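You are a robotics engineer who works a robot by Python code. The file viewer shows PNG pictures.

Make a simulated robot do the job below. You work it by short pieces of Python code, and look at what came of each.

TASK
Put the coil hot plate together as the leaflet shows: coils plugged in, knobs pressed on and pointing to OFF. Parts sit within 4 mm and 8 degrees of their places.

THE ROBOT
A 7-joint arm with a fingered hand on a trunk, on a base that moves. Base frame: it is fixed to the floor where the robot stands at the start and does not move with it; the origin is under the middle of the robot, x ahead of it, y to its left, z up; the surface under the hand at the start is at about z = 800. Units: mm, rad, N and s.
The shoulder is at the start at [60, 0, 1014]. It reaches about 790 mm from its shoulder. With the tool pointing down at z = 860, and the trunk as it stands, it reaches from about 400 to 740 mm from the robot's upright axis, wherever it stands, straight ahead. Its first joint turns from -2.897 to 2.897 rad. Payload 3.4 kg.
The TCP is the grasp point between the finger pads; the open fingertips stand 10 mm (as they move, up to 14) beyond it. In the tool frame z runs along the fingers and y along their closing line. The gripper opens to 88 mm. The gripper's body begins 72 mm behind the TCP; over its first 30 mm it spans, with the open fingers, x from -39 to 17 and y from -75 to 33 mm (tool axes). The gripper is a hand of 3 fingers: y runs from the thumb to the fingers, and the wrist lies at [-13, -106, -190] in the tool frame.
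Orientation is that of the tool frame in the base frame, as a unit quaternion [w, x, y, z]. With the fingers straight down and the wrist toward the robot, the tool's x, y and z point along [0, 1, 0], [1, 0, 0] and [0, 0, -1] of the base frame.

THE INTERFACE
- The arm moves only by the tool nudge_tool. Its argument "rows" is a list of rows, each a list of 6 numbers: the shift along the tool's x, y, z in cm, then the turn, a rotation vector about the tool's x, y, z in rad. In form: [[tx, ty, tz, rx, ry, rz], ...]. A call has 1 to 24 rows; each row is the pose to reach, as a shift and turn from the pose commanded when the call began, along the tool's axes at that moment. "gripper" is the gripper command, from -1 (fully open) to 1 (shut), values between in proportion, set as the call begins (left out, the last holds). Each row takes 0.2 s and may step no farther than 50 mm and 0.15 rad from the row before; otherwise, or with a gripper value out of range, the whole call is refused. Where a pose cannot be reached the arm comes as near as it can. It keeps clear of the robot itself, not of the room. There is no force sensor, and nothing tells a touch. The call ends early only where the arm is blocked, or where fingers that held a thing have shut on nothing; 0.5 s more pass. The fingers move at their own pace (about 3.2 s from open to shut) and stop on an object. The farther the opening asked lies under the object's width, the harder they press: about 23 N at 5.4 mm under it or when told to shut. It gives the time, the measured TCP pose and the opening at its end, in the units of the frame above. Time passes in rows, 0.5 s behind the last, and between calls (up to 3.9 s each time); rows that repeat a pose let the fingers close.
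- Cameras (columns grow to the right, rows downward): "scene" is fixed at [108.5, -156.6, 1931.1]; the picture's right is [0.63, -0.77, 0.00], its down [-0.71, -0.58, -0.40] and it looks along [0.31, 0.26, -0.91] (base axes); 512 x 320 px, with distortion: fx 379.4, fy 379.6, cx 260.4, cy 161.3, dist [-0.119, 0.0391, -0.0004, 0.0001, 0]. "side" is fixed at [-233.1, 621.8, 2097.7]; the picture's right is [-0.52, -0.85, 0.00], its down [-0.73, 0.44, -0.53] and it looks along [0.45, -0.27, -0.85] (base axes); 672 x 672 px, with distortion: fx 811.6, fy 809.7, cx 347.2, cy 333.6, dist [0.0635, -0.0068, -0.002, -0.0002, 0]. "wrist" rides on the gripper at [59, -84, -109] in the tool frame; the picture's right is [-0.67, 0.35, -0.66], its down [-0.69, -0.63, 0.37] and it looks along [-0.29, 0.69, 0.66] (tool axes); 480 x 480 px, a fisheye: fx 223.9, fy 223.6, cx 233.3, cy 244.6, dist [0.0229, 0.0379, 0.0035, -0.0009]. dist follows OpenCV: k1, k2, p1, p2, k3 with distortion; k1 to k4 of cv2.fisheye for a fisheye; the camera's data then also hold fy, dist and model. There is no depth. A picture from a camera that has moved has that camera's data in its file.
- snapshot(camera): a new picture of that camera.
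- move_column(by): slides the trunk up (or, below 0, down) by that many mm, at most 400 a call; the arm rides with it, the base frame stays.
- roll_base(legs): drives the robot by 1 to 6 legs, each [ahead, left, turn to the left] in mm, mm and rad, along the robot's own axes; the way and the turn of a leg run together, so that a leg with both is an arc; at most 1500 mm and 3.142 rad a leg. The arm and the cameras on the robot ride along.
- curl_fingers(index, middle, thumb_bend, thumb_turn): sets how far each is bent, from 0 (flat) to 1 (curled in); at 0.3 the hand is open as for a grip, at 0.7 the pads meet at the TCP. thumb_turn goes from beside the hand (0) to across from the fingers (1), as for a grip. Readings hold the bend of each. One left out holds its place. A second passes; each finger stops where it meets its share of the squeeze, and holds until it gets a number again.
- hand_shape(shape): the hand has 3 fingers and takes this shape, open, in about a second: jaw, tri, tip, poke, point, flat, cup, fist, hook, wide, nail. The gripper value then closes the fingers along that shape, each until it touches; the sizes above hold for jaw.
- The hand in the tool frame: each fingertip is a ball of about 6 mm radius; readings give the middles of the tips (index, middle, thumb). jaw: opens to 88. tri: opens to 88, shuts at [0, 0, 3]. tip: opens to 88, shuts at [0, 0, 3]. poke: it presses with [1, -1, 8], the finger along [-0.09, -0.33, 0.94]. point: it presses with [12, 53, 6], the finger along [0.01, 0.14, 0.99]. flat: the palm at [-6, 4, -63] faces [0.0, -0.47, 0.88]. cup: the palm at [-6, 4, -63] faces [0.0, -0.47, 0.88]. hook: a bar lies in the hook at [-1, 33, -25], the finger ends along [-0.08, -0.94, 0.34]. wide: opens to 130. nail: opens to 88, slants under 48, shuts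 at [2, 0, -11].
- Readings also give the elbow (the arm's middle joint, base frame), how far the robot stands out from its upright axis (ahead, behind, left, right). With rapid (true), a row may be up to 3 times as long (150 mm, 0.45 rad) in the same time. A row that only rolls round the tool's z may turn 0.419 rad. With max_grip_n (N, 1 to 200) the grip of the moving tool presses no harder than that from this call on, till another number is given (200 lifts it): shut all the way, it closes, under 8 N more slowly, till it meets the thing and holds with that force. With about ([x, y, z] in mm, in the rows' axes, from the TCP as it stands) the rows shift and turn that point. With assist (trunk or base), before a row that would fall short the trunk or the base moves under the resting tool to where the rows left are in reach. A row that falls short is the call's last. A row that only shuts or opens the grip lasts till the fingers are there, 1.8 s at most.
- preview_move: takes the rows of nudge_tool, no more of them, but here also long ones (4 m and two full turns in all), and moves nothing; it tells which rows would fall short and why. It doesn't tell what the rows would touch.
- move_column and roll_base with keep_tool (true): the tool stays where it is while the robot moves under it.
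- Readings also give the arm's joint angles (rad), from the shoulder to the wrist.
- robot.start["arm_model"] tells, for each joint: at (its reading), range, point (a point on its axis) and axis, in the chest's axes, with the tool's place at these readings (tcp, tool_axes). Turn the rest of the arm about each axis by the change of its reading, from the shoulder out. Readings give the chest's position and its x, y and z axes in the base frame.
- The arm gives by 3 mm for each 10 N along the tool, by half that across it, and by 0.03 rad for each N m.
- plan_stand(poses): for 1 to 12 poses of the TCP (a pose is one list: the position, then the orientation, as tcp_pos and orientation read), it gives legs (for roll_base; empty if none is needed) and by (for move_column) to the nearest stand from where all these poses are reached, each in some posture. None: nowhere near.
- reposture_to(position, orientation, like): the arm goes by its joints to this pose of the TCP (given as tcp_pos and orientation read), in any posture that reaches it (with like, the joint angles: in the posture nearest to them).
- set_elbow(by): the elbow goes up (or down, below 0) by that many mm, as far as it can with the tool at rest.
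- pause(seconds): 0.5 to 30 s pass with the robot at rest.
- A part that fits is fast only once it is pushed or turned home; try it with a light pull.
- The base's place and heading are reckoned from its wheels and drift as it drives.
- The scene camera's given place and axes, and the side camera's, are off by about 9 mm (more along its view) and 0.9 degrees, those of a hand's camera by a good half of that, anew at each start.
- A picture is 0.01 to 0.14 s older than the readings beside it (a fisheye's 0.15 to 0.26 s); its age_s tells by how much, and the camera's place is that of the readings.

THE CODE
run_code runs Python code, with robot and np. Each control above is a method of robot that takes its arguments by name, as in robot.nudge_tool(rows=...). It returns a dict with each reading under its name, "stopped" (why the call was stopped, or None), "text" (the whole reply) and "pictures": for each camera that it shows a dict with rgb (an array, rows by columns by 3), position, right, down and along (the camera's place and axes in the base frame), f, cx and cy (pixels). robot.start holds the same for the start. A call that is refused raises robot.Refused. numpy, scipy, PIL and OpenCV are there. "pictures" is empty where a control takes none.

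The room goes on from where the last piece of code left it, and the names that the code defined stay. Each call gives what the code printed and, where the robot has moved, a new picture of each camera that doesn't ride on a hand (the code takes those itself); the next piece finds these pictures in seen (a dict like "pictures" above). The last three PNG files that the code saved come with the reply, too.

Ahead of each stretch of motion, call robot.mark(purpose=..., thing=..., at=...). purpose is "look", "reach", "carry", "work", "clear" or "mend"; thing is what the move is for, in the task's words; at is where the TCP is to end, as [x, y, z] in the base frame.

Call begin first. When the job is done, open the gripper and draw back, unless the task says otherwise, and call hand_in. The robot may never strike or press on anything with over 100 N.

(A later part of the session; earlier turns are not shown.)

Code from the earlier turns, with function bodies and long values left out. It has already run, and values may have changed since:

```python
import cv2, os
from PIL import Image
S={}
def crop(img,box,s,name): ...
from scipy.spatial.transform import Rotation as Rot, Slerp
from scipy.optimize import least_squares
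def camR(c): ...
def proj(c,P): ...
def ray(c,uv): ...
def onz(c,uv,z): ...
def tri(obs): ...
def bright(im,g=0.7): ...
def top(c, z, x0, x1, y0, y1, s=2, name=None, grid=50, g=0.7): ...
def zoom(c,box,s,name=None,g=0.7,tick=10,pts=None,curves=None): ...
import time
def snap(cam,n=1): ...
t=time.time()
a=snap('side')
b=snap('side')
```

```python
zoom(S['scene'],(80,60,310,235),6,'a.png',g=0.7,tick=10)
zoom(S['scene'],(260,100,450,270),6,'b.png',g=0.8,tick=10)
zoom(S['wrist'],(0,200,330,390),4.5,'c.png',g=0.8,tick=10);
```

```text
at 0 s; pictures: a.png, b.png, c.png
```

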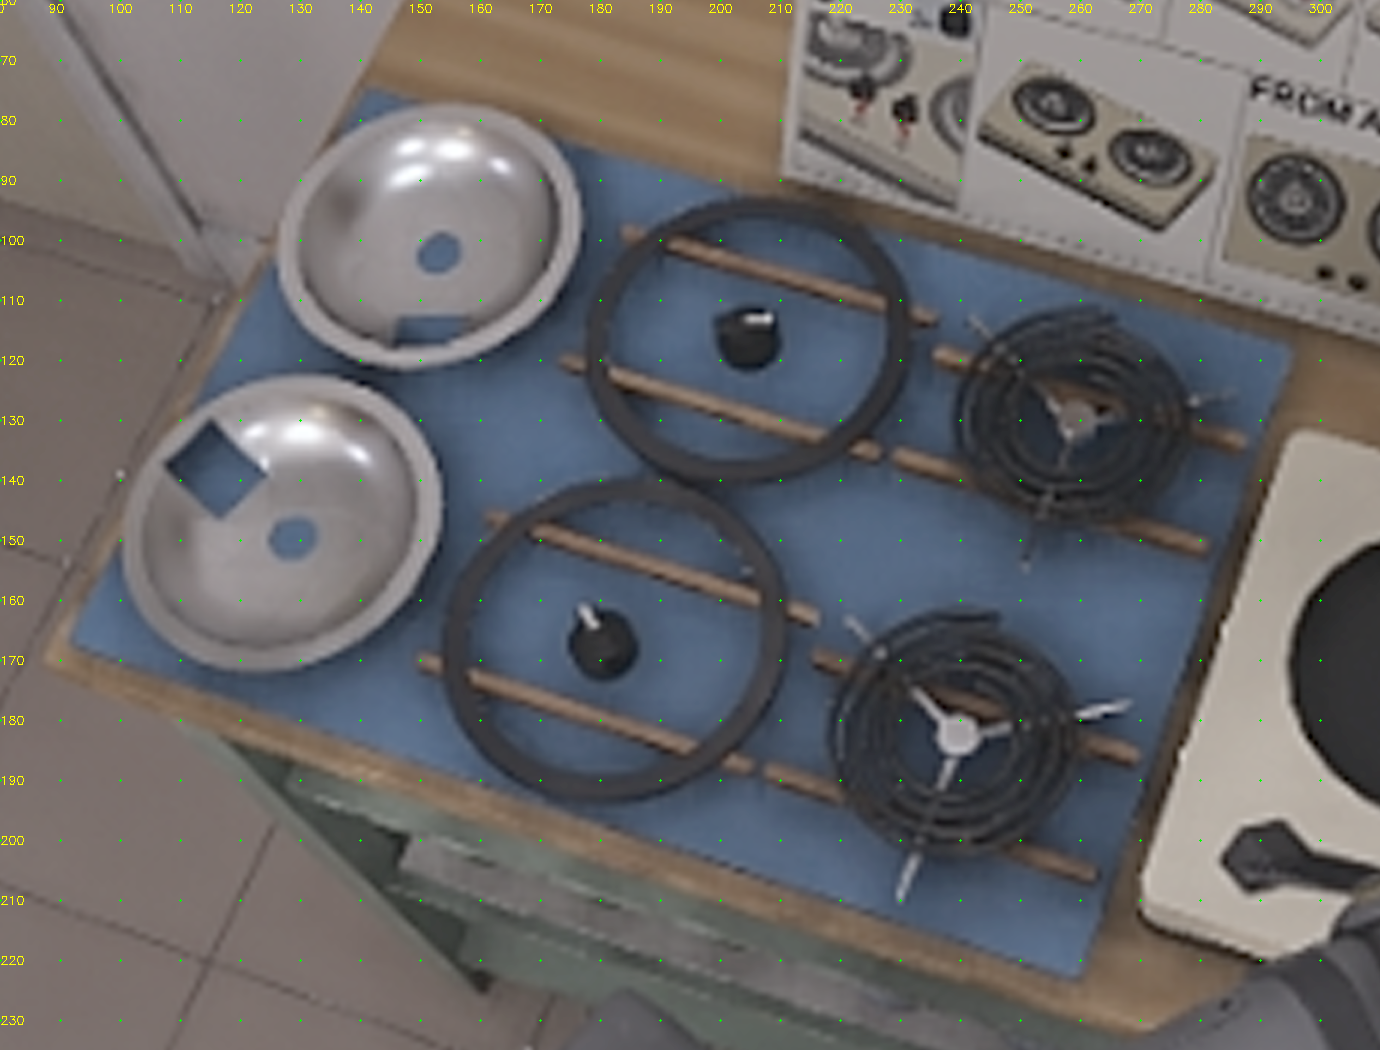

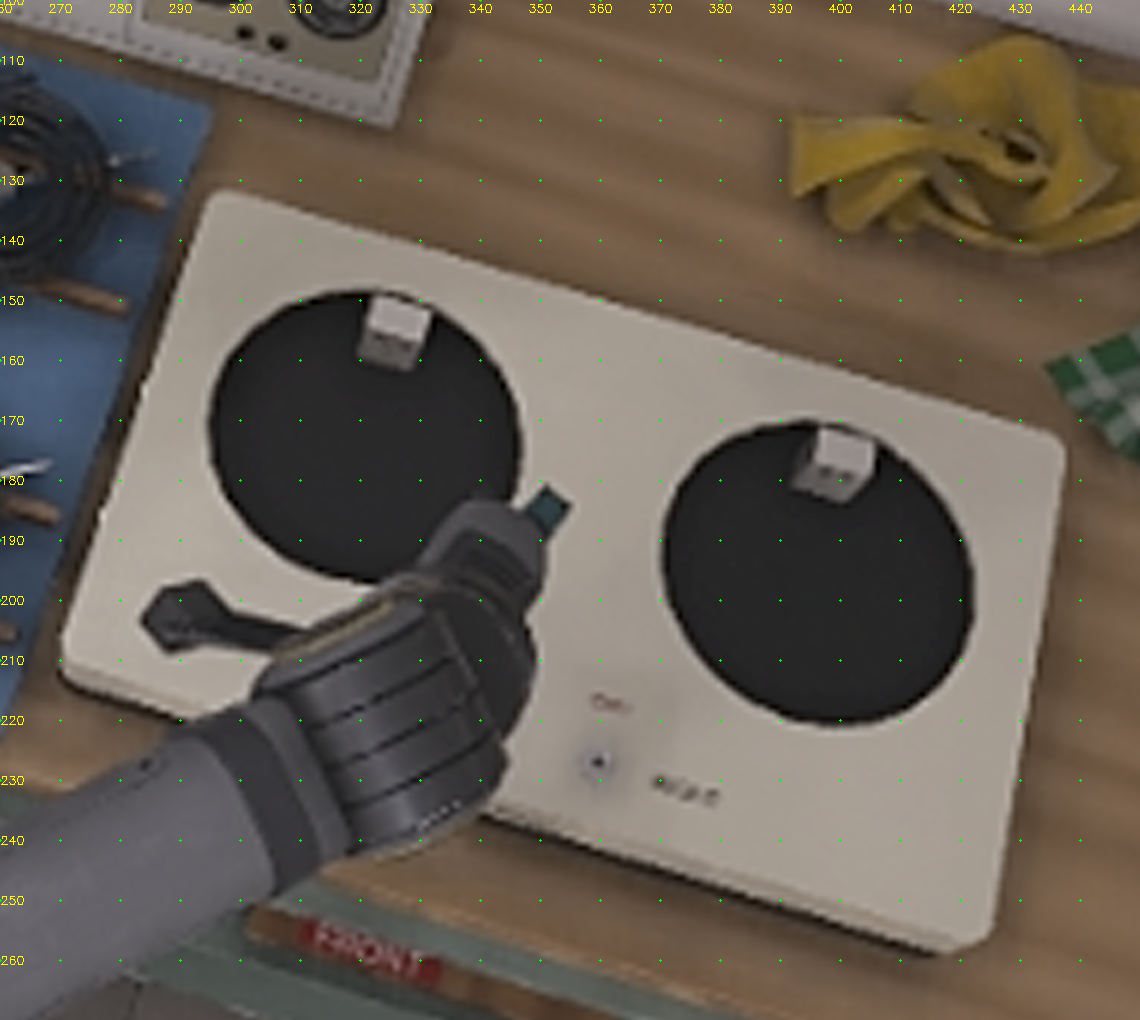

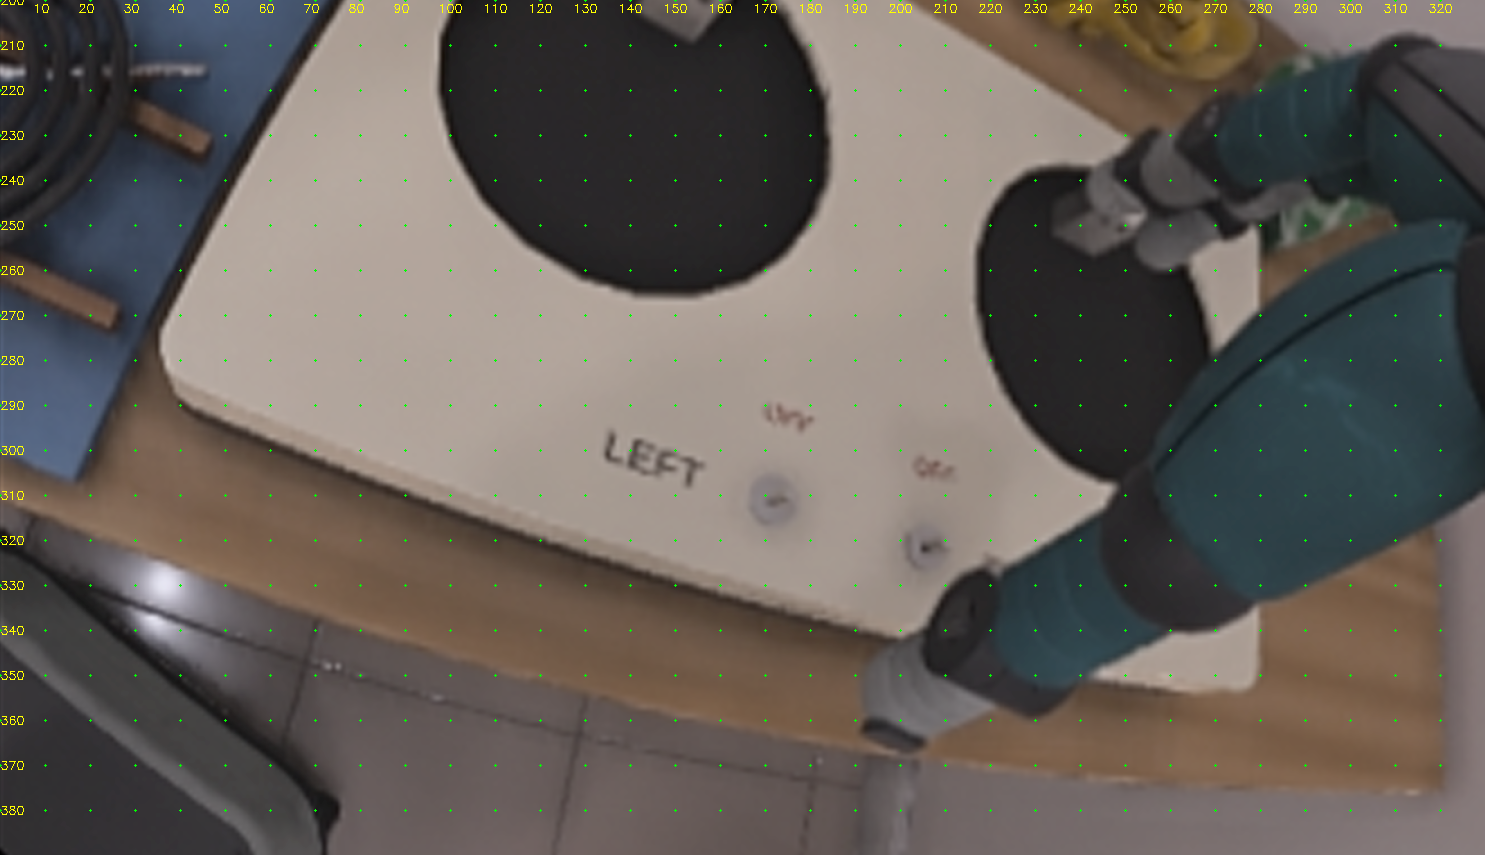

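```python
zoom(S['side'],(80,300,400,620),4,'a.png',g=0.7,tick=10)
zoom(S['side'],(290,180,540,430),5,'b.png',g=0.7,tick=10)
zoom(S['side'],(80,60,350,350),4,'c.png',g=0.8,tick=10);
```

```text
at 0 s; pictures: a.png, b.png, c.png
```

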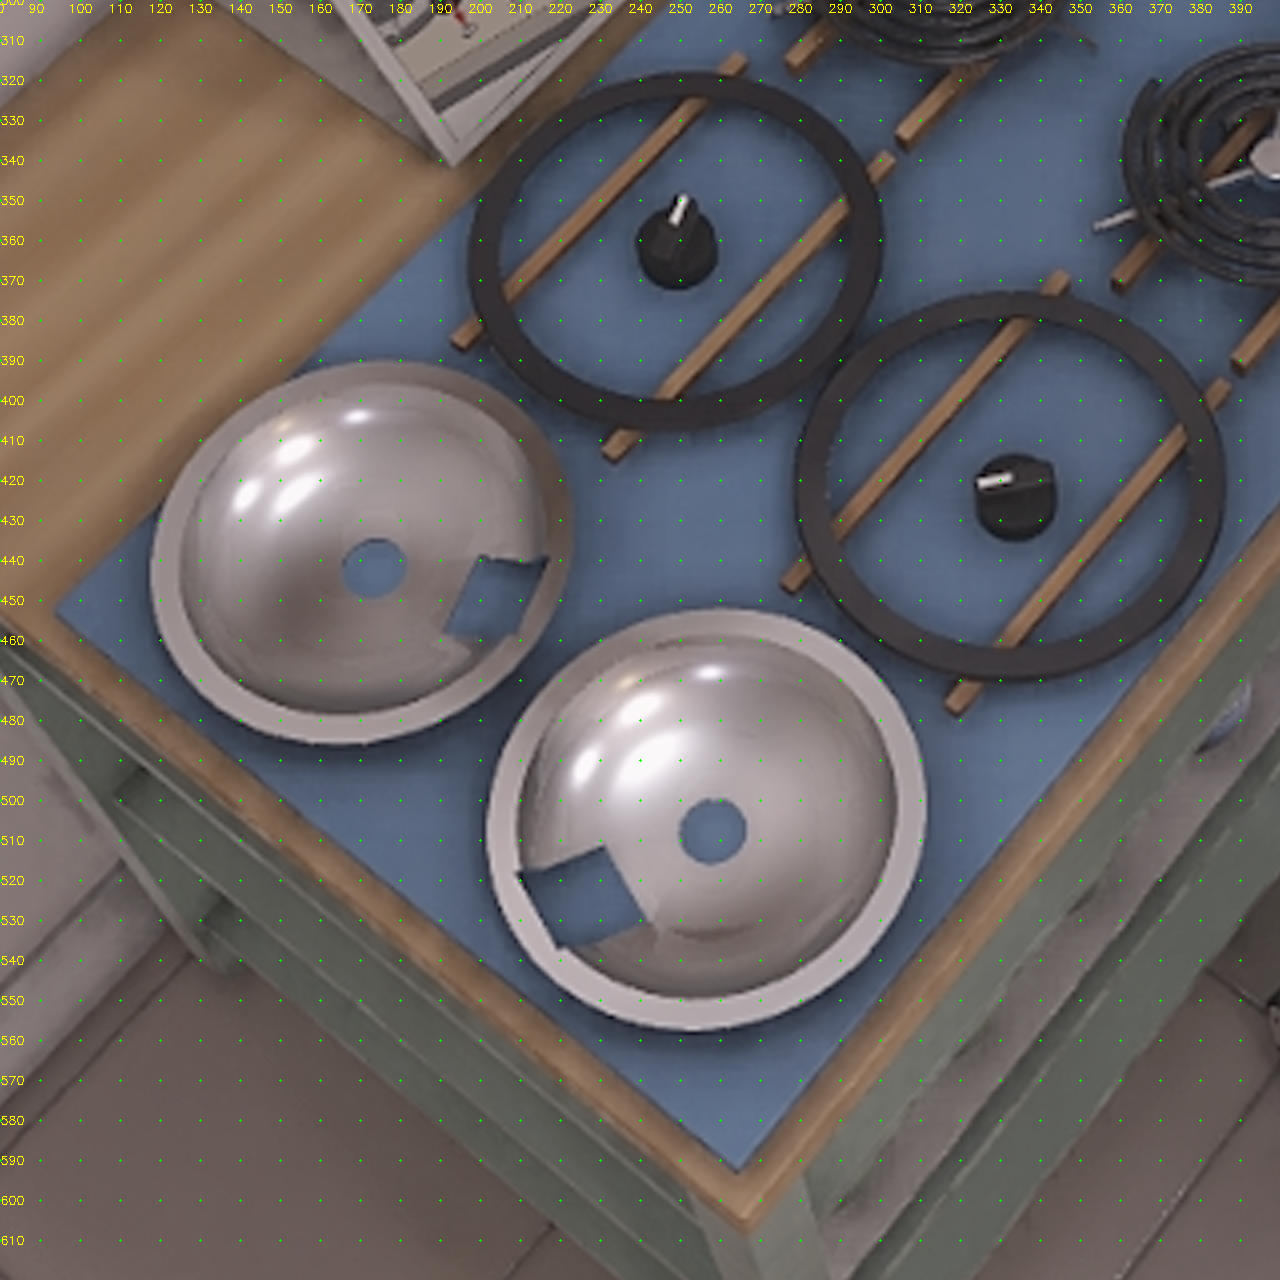

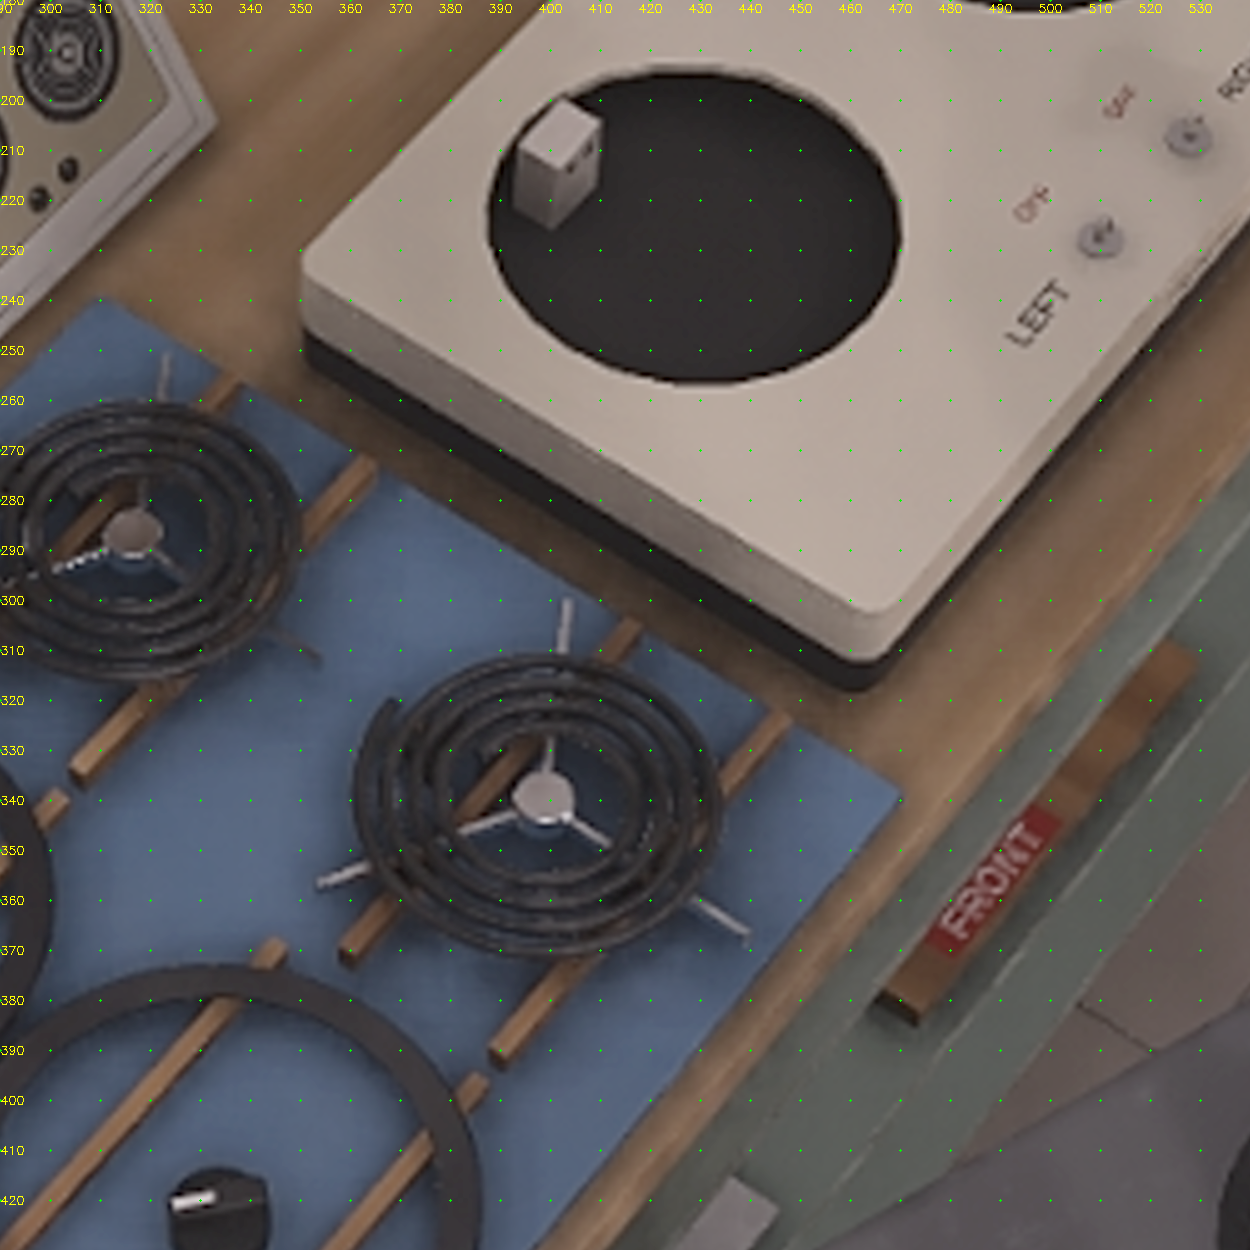

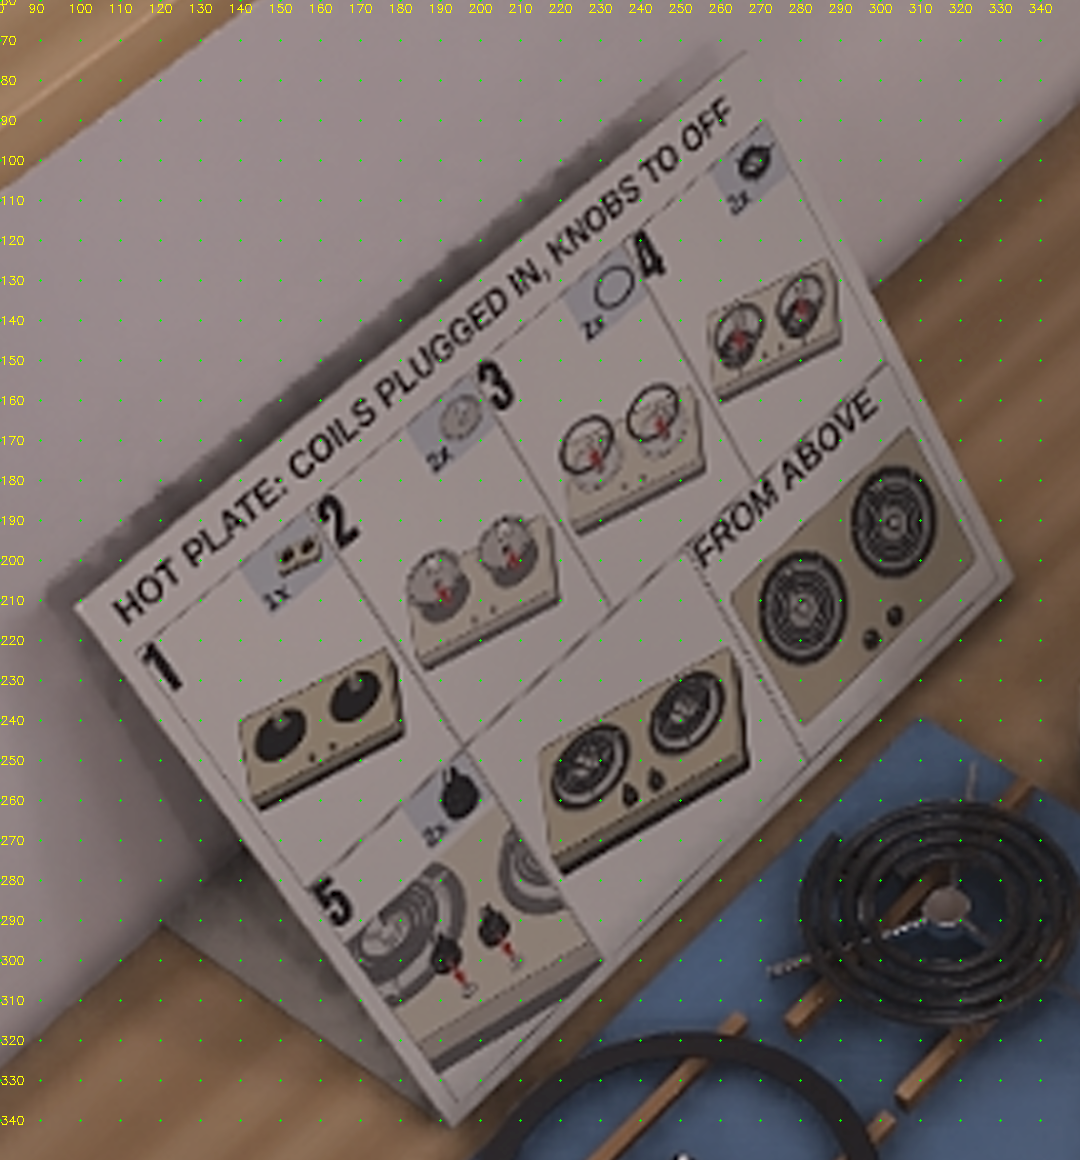

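```python
def q2R(q): return Rot.from_quat([q[1],q[2],q[3],q[0]]).as_matrix()
def R2q(R):
    q=Rot.from_matrix(R).as_quat(); return [q[3],q[0],q[1],q[2]]
def rv(v): return Rot.from_rotvec(v).as_matrix()
last=robot.start
p0=np.array(last['tcp_pos']);R0=q2R(last['orientation'])
print(last['orientation'],last['tcp_pos'])
w=S['wrist']; HE_p=R0.T@(w['position']-p0); HE_R=camR(w)@R0
print(HE_p,np.round(HE_R,4).tolist())
w['tp']=p0;w['tR']=R0
SH={'side':S['side'],'scene':S['scene'],'w0':w}
OB={}
OB['side']=dict(matBL=(93.75,452.5),matFL=(264.5,593),matBR=(310,238.4),matFR=(470.4,339),holeA=(173.5,442),holeB=(258.25,507.75),hubF=(316.6,286.1),hubN=(398.7,339.3),
 Nf=(439.6,366.4),Nr=(403.5,299.6),Nl=(353.6,356.3),Fr=(323.4,250.4),Ff=(353.8,311.4),Fl=(271.7,302),lkL=(297.5,220),lkR=(303.75,214),lcL=(280.5,212),lcR=(303.5,190.5),
 lTL=(98.75,211.25),lBL=(193.25,342),lBR=(333.5,204.5),lTR=(267,72.5),iring=(233.5,131.75),icoil=(268.5,100.25),shR=(527.7,207.5),shL=(510,227.7),
 sLFL=(400.8,213.7),sLFR=(410.3,204.2),sLBR=(402.8,199.7),sLBL=(393.3,209.2),sRFL=(468,143.7),sRFR=(476.3,135.3),sRBR=(468.8,131.2),sRBL=(460.7,139.5),
 tipI=(508.8,159.7),tipM=(515.5,156.7),tipT=(548.7,196.7))
OB['scene']=dict(matBL=(141.3,74.3),matFL=(91.3,167),matFR=(260.2,223),matBR=(295.5,117.8),holeA=(153,102.2),holeB=(128.8,149.7),hubF=(259.3,129.7),hubN=(239.7,182.5),
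 Nf=(230,210),Nr=(268.5,177.5),Nl=(221.3,163.3),Ff=(250.8,155),Fr=(286,125.7),Fl=(242,112.8),lkL=(300.8,105.5),lkR=(306.3,107.2),lcL=(296,92.8),lcR=(316.2,98.6),
 lTL=(218.1,3.1),lTR=(350.6,36.4),lBL=(210.3,89.2),lBR=(325.3,121.3),iring=(307.1,39.6),icoil=(338.4,47.4),shR=(359.7,227.2),
 sLFL=(321,154.7),sLFR=(330,157.2),sLBR=(332,151.7),sLBL=(322.8,148.8),sRFL=(395.5,176.5),sRFR=(404.7,179.2),sRBR=(405.8,173.5),sRBL=(396.7,170.8))
OB['w0']=dict(matBR=(114.4,142.6),matFR=(17.1,307.1),hubF=(54.6,137.2),Ff=(25.2,169.2),Fr=(99.2,143.8),Fl=(36.2,109),Nr=(45.8,215.4),lkL=(127,128),lkR=(134,132),lcL=(126.6,108),lcR=(151.8,123.6),
 lBR=(153,159.6),lTR=(228.3,57.8),iring=(172.6,39),icoil=(208.1,64.7),shL=(171.6,311.1),shR=(205.8,321.6),sLFL=(147.8,191),sLFR=(161.8,198.2),sLBR=(165.4,191.4),sLBL=(152,184.4))
KNOWN={n:(p0+R0@np.array(t),2.0) for n,t in zip(['tipI','tipM','tipT'],last['fingertips'])}
CAL={'side':np.zeros(6),'scene':np.zeros(6),'he':np.zeros(6)}
def corr(c,d):
    c2=dict(c); M=camR(c)
    c2['position']=c['position']+M.T@d[:3]; M2=rv(d[3:])@M
    c2['right'],c2['down'],c2['along']=M2; return c2
def cal(c,name=None):
    k='he' if c['model']=='fisheye' else ('side' if c['rgb'].shape[0]==672 else 'scene')
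    c2=corr(c,CAL[k])
    if name in CAL and k=='he': c2=corr(c2,CAL[name])
    return c2
def C(n): return cal(SH[n],n)
PT={}
LEVEL=[['matBL','matFL','matBR','matFR'],['sLFL','sLFR','sLBR','sLBL','sRFL','sRFR','sRBR','sRBL'],['shL','shR'],['holeA','holeB'],['hubF','hubN']]
def BA(verbose=True):
    cnt={}
    for s in OB:
        for n in OB[s]: cnt[n]=cnt.get(n,0)+1
    names=[n for n in cnt if cnt[n]>1 or n in KNOWN]; ix={n:i for i,n in enumerate(names)}
    ws=[s for s in OB if s[0]=='w']; keys=['side','scene','he']+ws
    P0=[KNOWN[n][0] if n in KNOWN else tri([(C(s),OB[s][n]) for s in OB if n in OB[s]])[0] for n in names]
    x0=np.concatenate([CAL.get(k,np.zeros(6)) for k in keys]+P0); nk=6*len(keys)
    def f(x,rep=False):
        D={k:x[6*i:6*i+6] for i,k in enumerate(keys)}; P=x[nk:].reshape(-1,3); r=[]
        for s in OB:
            c=corr(corr(SH[s],D['he']),D[s]) if s[0]=='w' else corr(SH[s],D['side' if s.startswith('side') else 'scene'])
            ns=[n for n in OB[s] if n in ix]
            if not ns: continue
            e=proj(c,P[[ix[n] for n in ns]])-np.array([OB[s][n] for n in ns]); r.append(e.ravel()/0.35)
            if rep: print(s,'rms %.2f'%np.sqrt((e**2).mean()),{n:np.round(v,1).tolist() for n,v in zip(ns,e) if np.abs(v).max()>0.8})
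        for k in ['side','scene']: r.append(D[k]/np.array([5,5,9,.009,.009,.009]))
        r.append(D['he']/np.array([3,3,5,.005,.005,.005]))
        for k in ws: r.append(D[k]/np.array([.4,.4,.4,.0015,.0015,.0015]))
        for n in KNOWN:
            if n in ix: r.append((P[ix[n]]-KNOWN[n][0])/KNOWN[n][1])
        for L in LEVEL:
            z=P[[ix[n] for n in L if n in ix],2]; r.append((z-z.mean())/0.3)
        return np.concatenate(r)
    sol=least_squares(f,x0,loss='soft_l1',f_scale=2,x_scale='jac')
    cov=np.linalg.inv(sol.jac.T@sol.jac); sd=np.sqrt(np.diag(cov))
    for i,k in enumerate(keys): CAL[k]=sol.x[6*i:6*i+6]
    for n in names: PT[n]=sol.x[nk+3*ix[n]:nk+3*ix[n]+3]
    f(sol.x,True)
    for i,k in enumerate(keys): print(k,CAL[k][:3],np.degrees(CAL[k][3:]),sd[6*i:6*i+3])
    if verbose:
        for n in names: print(n,PT[n],sd[nk+3*ix[n]:nk+3*ix[n]+3])
BA()
zoom(C('w0'),(170,210,300,380),6,'a.png',pts=[KNOWN[n][0] for n in KNOWN]);
```

```text
[0.0, 0.707, 0.707, 0.0] [416.4, -124.6, 1072.9]
[  58.8  -85.  -108.2] [[-0.6703, 0.3467, -0.6561], [-0.6849, -0.6295, 0.3671], [-0.2857, 0.6954, 0.6594]]
side rms 0.16 {}
scene rms 0.21 {}
w0 rms 0.19 {}
side [-1.56  0.01  1.73] [-0.06  0.16 -0.01] [3.97 3.68 7.29]
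scene [ 4.39 -0.67 -0.87] [ 0.75 -0.   -0.14] [3.78 3.66 4.67]
he [-0.69 -2.45 -0.15] [0.02 0.28 0.01] [1.58 1.95 4.07]
w0 [-0.01 -0.04 -0.  ] [0.   0.02 0.  ] [0.4 0.4 0.4]
matBL [477.04 704.4  798.48] [4.54 4.71 5.25]
matFL [115.31 567.07 798.46] [3.49 3.94 5.25]
matBR [688.5  155.58 798.58] [4.49 2.62 5.25]
matFR [326.32  17.84 798.43] [2.57 2.41 5.23]
holeA [420.96 580.49 803.36] [4.03 3.94 5.54]
holeB [240.37 511.34 803.36] [3.39 3.57 5.54]
hubF [562.02 212.13 826.77] [3.76 2.51 5.08]
hubN [381.19 143.61 826.79] [2.88 2.36 5.08]
Nf [296.72 110.68 823.02] [2.69 2.38 5.3 ]
Nr [450.98  86.34 823.87] [3.08 2.34 5.08]
Nl [394.62 232.   824.16] [3.16 2.47 5.34]
Fr [632.61 155.79 822.55] [4.09 2.52 5.18]
Ff [477.72 179.86 822.19] [3.32 2.41 5.12]
Fl [577.2  301.4  822.06] [3.99 2.75 5.22]
lkL [723.34 162.83 826.33] [4.64 2.66 5.22]
lkR [729.78 144.55 827.08] [4.67 2.66 5.22]
lcL [733.05 193.87 860.18] [4.68 2.68 5.01]
lcR [756.95 127.98 861.32] [4.78 2.67 5.01]
lTL [ 732.28  517.54 1059.86] [5.03 3.68 4.31]
lBL [591.14 462.94 795.83] [4.54 3.43 5.78]
lBR [741.16  68.52 798.58] [4.76 2.72 5.44]
lTR [ 881.93  122.72 1060.46] [5.31 2.85 3.99]
iring [ 817.82  231.24 1021.33] [5.04 2.82 4.18]
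icoil [ 853.64  138.92 1023.31] [5.19 2.8  4.16]
shR [ 484.11 -222.44  866.74] [3.17 3.46 5.09]
shL [ 461.25 -162.09  866.78] [3.06 3.13 5.1 ]
sLFL [598.59  -1.56 869.82] [3.73 2.55 4.82]
sLFR [609.13 -29.17 869.98] [3.77 2.64 4.82]
sLBR [627.32 -23.51 869.95] [3.88 2.65 4.82]
sLBL [616.86   4.2  869.77] [3.83 2.56 4.82]
sRFL [ 682.68 -221.63  869.83] [4.17 3.52 4.83]
sRFR [ 692.95 -249.51  869.88] [4.24 3.67 4.83]
sRBR [ 710.83 -243.    869.89] [4.35 3.66 4.83]
sRBL [ 700.5  -215.44  869.86] [4.28 3.52 4.83]
tipI [ 465.41 -119.35 1071.55] [1.44 1.46 1.65]
tipM [ 465.94 -134.02 1070.18] [1.44 1.48 1.65]
tipT [ 365.15 -124.89 1071.66] [1.42 1.47 1.68]
at 0 s; pictures: a.png
```

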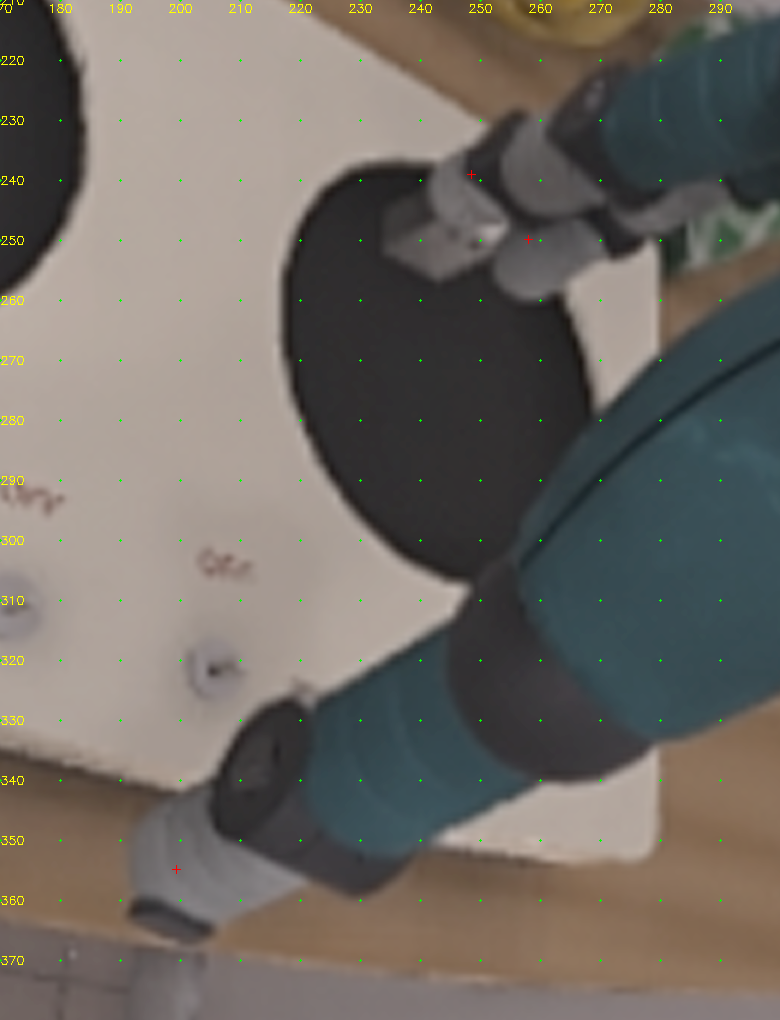

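```python
from scipy.ndimage import map_coordinates, gaussian_filter1d
def circ(p,n=120,a=None):
    a=np.linspace(0,2*np.pi,n,endpoint=False) if a is None else a
    x=p[3]*np.cos(a);y=p[3]*np.sin(a); z=np.zeros_like(a)
    P=np.stack([x,y,z],-1)
    if len(p)>4: P=P@rv([p[5],-p[4],0]).T   # p4=dz/dx p5=dz/dy
    return P+np.array(p[:3])
def edges(c,p,win=2.5,sign=0,thr=4,n=120,amask=None):
    a=np.linspace(0,2*np.pi,n,endpoint=False)
    if amask is not None: a=a[amask(np.degrees(a))]
    uv=proj(c,circ(p,a=a)); t=proj(c,circ(p,a=a+1e-3))-uv; t/=np.linalg.norm(t,axis=1)[:,None]
    nn=np.stack([t[:,1],-t[:,0]],-1); p2=np.array(p,float);p2[3]+=1
    nn*=np.sign(((proj(c,circ(p2,a=a))-uv)*nn).sum(1))[:,None]
    s=np.arange(-win-1,win+1.01,0.1); Q=uv[:,None]+s[None,:,None]*nn[:,None]
    I=np.stack([map_coordinates(c['rgb'][...,k].astype(float),[Q[...,1],Q[...,0]],order=1) for k in range(3)],-1)
    G=gaussian_filter1d(I,5,axis=1,order=1,mode='nearest')*10
    g=np.linalg.norm(G,axis=2)/1.73 if sign==0 else sign*G.mean(2)
    i=g[:,10:-10].argmax(1)+10; m=(g[np.arange(len(a)),i]>thr)&(i>10)&(i<len(s)-11)
    H,W=c['rgb'].shape[:2]; m&=(uv[:,0]>4)&(uv[:,0]<W-4)&(uv[:,1]>4)&(uv[:,1]<H-4)&(I.max(2).min(1)>3)
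    return a[m],(uv+s[i][:,None]*nn)[m],nn[m]
def fitc(cams,p,free=(0,1,2,3),sign=0,wins=(3,2,1.5),thr=4,amask=None,show=True):
    p=np.array(p,float); free=list(free)
    for win in wins:
        E=[edges(c,p,win,sign,thr,amask=amask) for c in cams]
        def f(x):
            q=p.copy();q[free]=x
            return np.concatenate([((proj(c,circ(q,a=a))-e)*n).sum(1) for c,(a,e,n) in zip(cams,E) if len(a)])
        sol=least_squares(f,p[free],loss='cauchy',f_scale=0.3,x_scale='jac'); p[free]=sol.x
    if show: print(np.round(p[:4],2),np.round(np.degrees(p[4:]),2),'n',[len(e[0]) for e in E],'med %.2f'%np.median(np.abs(sol.fun)))
    return p
cs=[C('side'),C('scene')]
bA=fitc(cs,[421,580.5,827,88],wins=(4,2,1.5)); bB=fitc(cs,[240.4,511.3,827,88],wins=(4,2,1.5))
bAi=fitc(cs,[*bA[:3],77]); bBi=fitc(cs,[*bB[:3],77])
fitc(cs,[*PT['holeA'],14]);fitc(cs,[*PT['holeB'],14])
rF=fitc(cs,[487,400,812,94],sign=1,wins=(6,3,1.5)); rN=fitc(cs,[307,332,812,94],sign=1,wins=(6,3,1.5))
rFi=fitc(cs,[*rF[:3],80],sign=-1); rNi=fitc(cs,[*rN[:3],80],sign=-1)
hL=fitc(cs+[C('w0')],[551,-35,865,79],sign=1,wins=(6,3,1.5)); hR=fitc(cs+[C('w0')],[635,-255,865,79],sign=1,wins=(6,3,1.5))
zoom(C('side'),(100,110,560,570),3,'a.png',tick=0,curves=[circ(x,60) for x in [bA,bB,bAi,bBi,rF,rN,rFi,rNi,hL,hR]])
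# window corners of bowl B
for a,b in [((100+545/5,370+740/5),(80+211/6,60+419/6)),((100+655/5,370+706/5),(80+267/6,60+475/6)),((100+716/5,370+805/5),(80+219/6,60+519/6)),((100+598/5,370+836/5),(80+163/6,60+465/6))]:
    p,e=tri([(cs[0],a),(cs[1],b)]); print(p,p-bB[:3],e)
for a,b in [((100+498/5,370+343/5),(80+470/6,60+316/6)),((100+454/5,370+440/5),(80+397/6,60+318/6))]:
    p,e=tri([(cs[0],a),(cs[1],b)]); print(p,p-bA[:3],e)
print(onz(cs[0],(100+586/5,370+345/5),bA[2])-bA[:3],onz(cs[0],(100+545/5,370+443/5),bA[2])-bA[:3])
top(C('side'),bA[2],130,530,400,700,3,'b.png');
```

```text
[421.53 580.67 826.41  88.75] [] n [120, 120] med 0.10
[240.63 511.52 827.08  88.79] [] n [120, 120] med 0.10
[421.46 580.61 826.66  77.  ] [] n [112, 108] med 0.11
[240.57 511.51 827.64  77.02] [] n [117, 106] med 0.10
[421.52 580.48 802.82  13.99] [] n [120, 120] med 0.10
[240.33 511.49 803.94  14.01] [] n [120, 120] med 0.10
[491.89 396.03 809.83  94.89] [] n [101, 106] med 0.19
[311.36 326.81 810.64  95.07] [] n [107, 102] med 0.10
[491.82 396.13 811.49  78.66] [] n [103, 100] med 0.18
[311.23 327.41 811.36  78.49] [] n [94, 96] med 0.24
[552.96 -35.8  863.8   80.02] [] n [118, 107, 120] med 0.20
[ 637.11 -255.78  864.31   80.28] [] n [106, 120, 67] med 0.15
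[258.37 588.7  826.33] [17.74 77.18 -0.74] [array([-0.1, -0.1]), array([-0. ,  0.1])]
[258.2  552.14 803.53] [ 17.57  40.63 -23.54] [array([0.1, 0.1]), array([ 0. , -0.1])]
[219.89 551.12 805.08] [-20.74  39.6  -22.  ] [array([-0.9, -0.8]), array([-0.2,  0.6])]
[221.47 588.26 826.5 ] [-19.16  76.75  -0.57] [array([-0.2, -0.2]), array([-0. ,  0.1])]
[405.38 538.92 797.61] [-16.16 -41.75 -28.8 ] [array([0.3, 0.3]), array([ 0.1, -0.2])]
[376.45 567.63 804.57] [-45.08 -13.04 -21.84] [array([0.5, 0.5]), array([ 0.1, -0.4])]
[-45.87 -64.82   0.  ] [-70.89 -37.18   0.  ]
at 0 s; pictures: a.png, b.png
```

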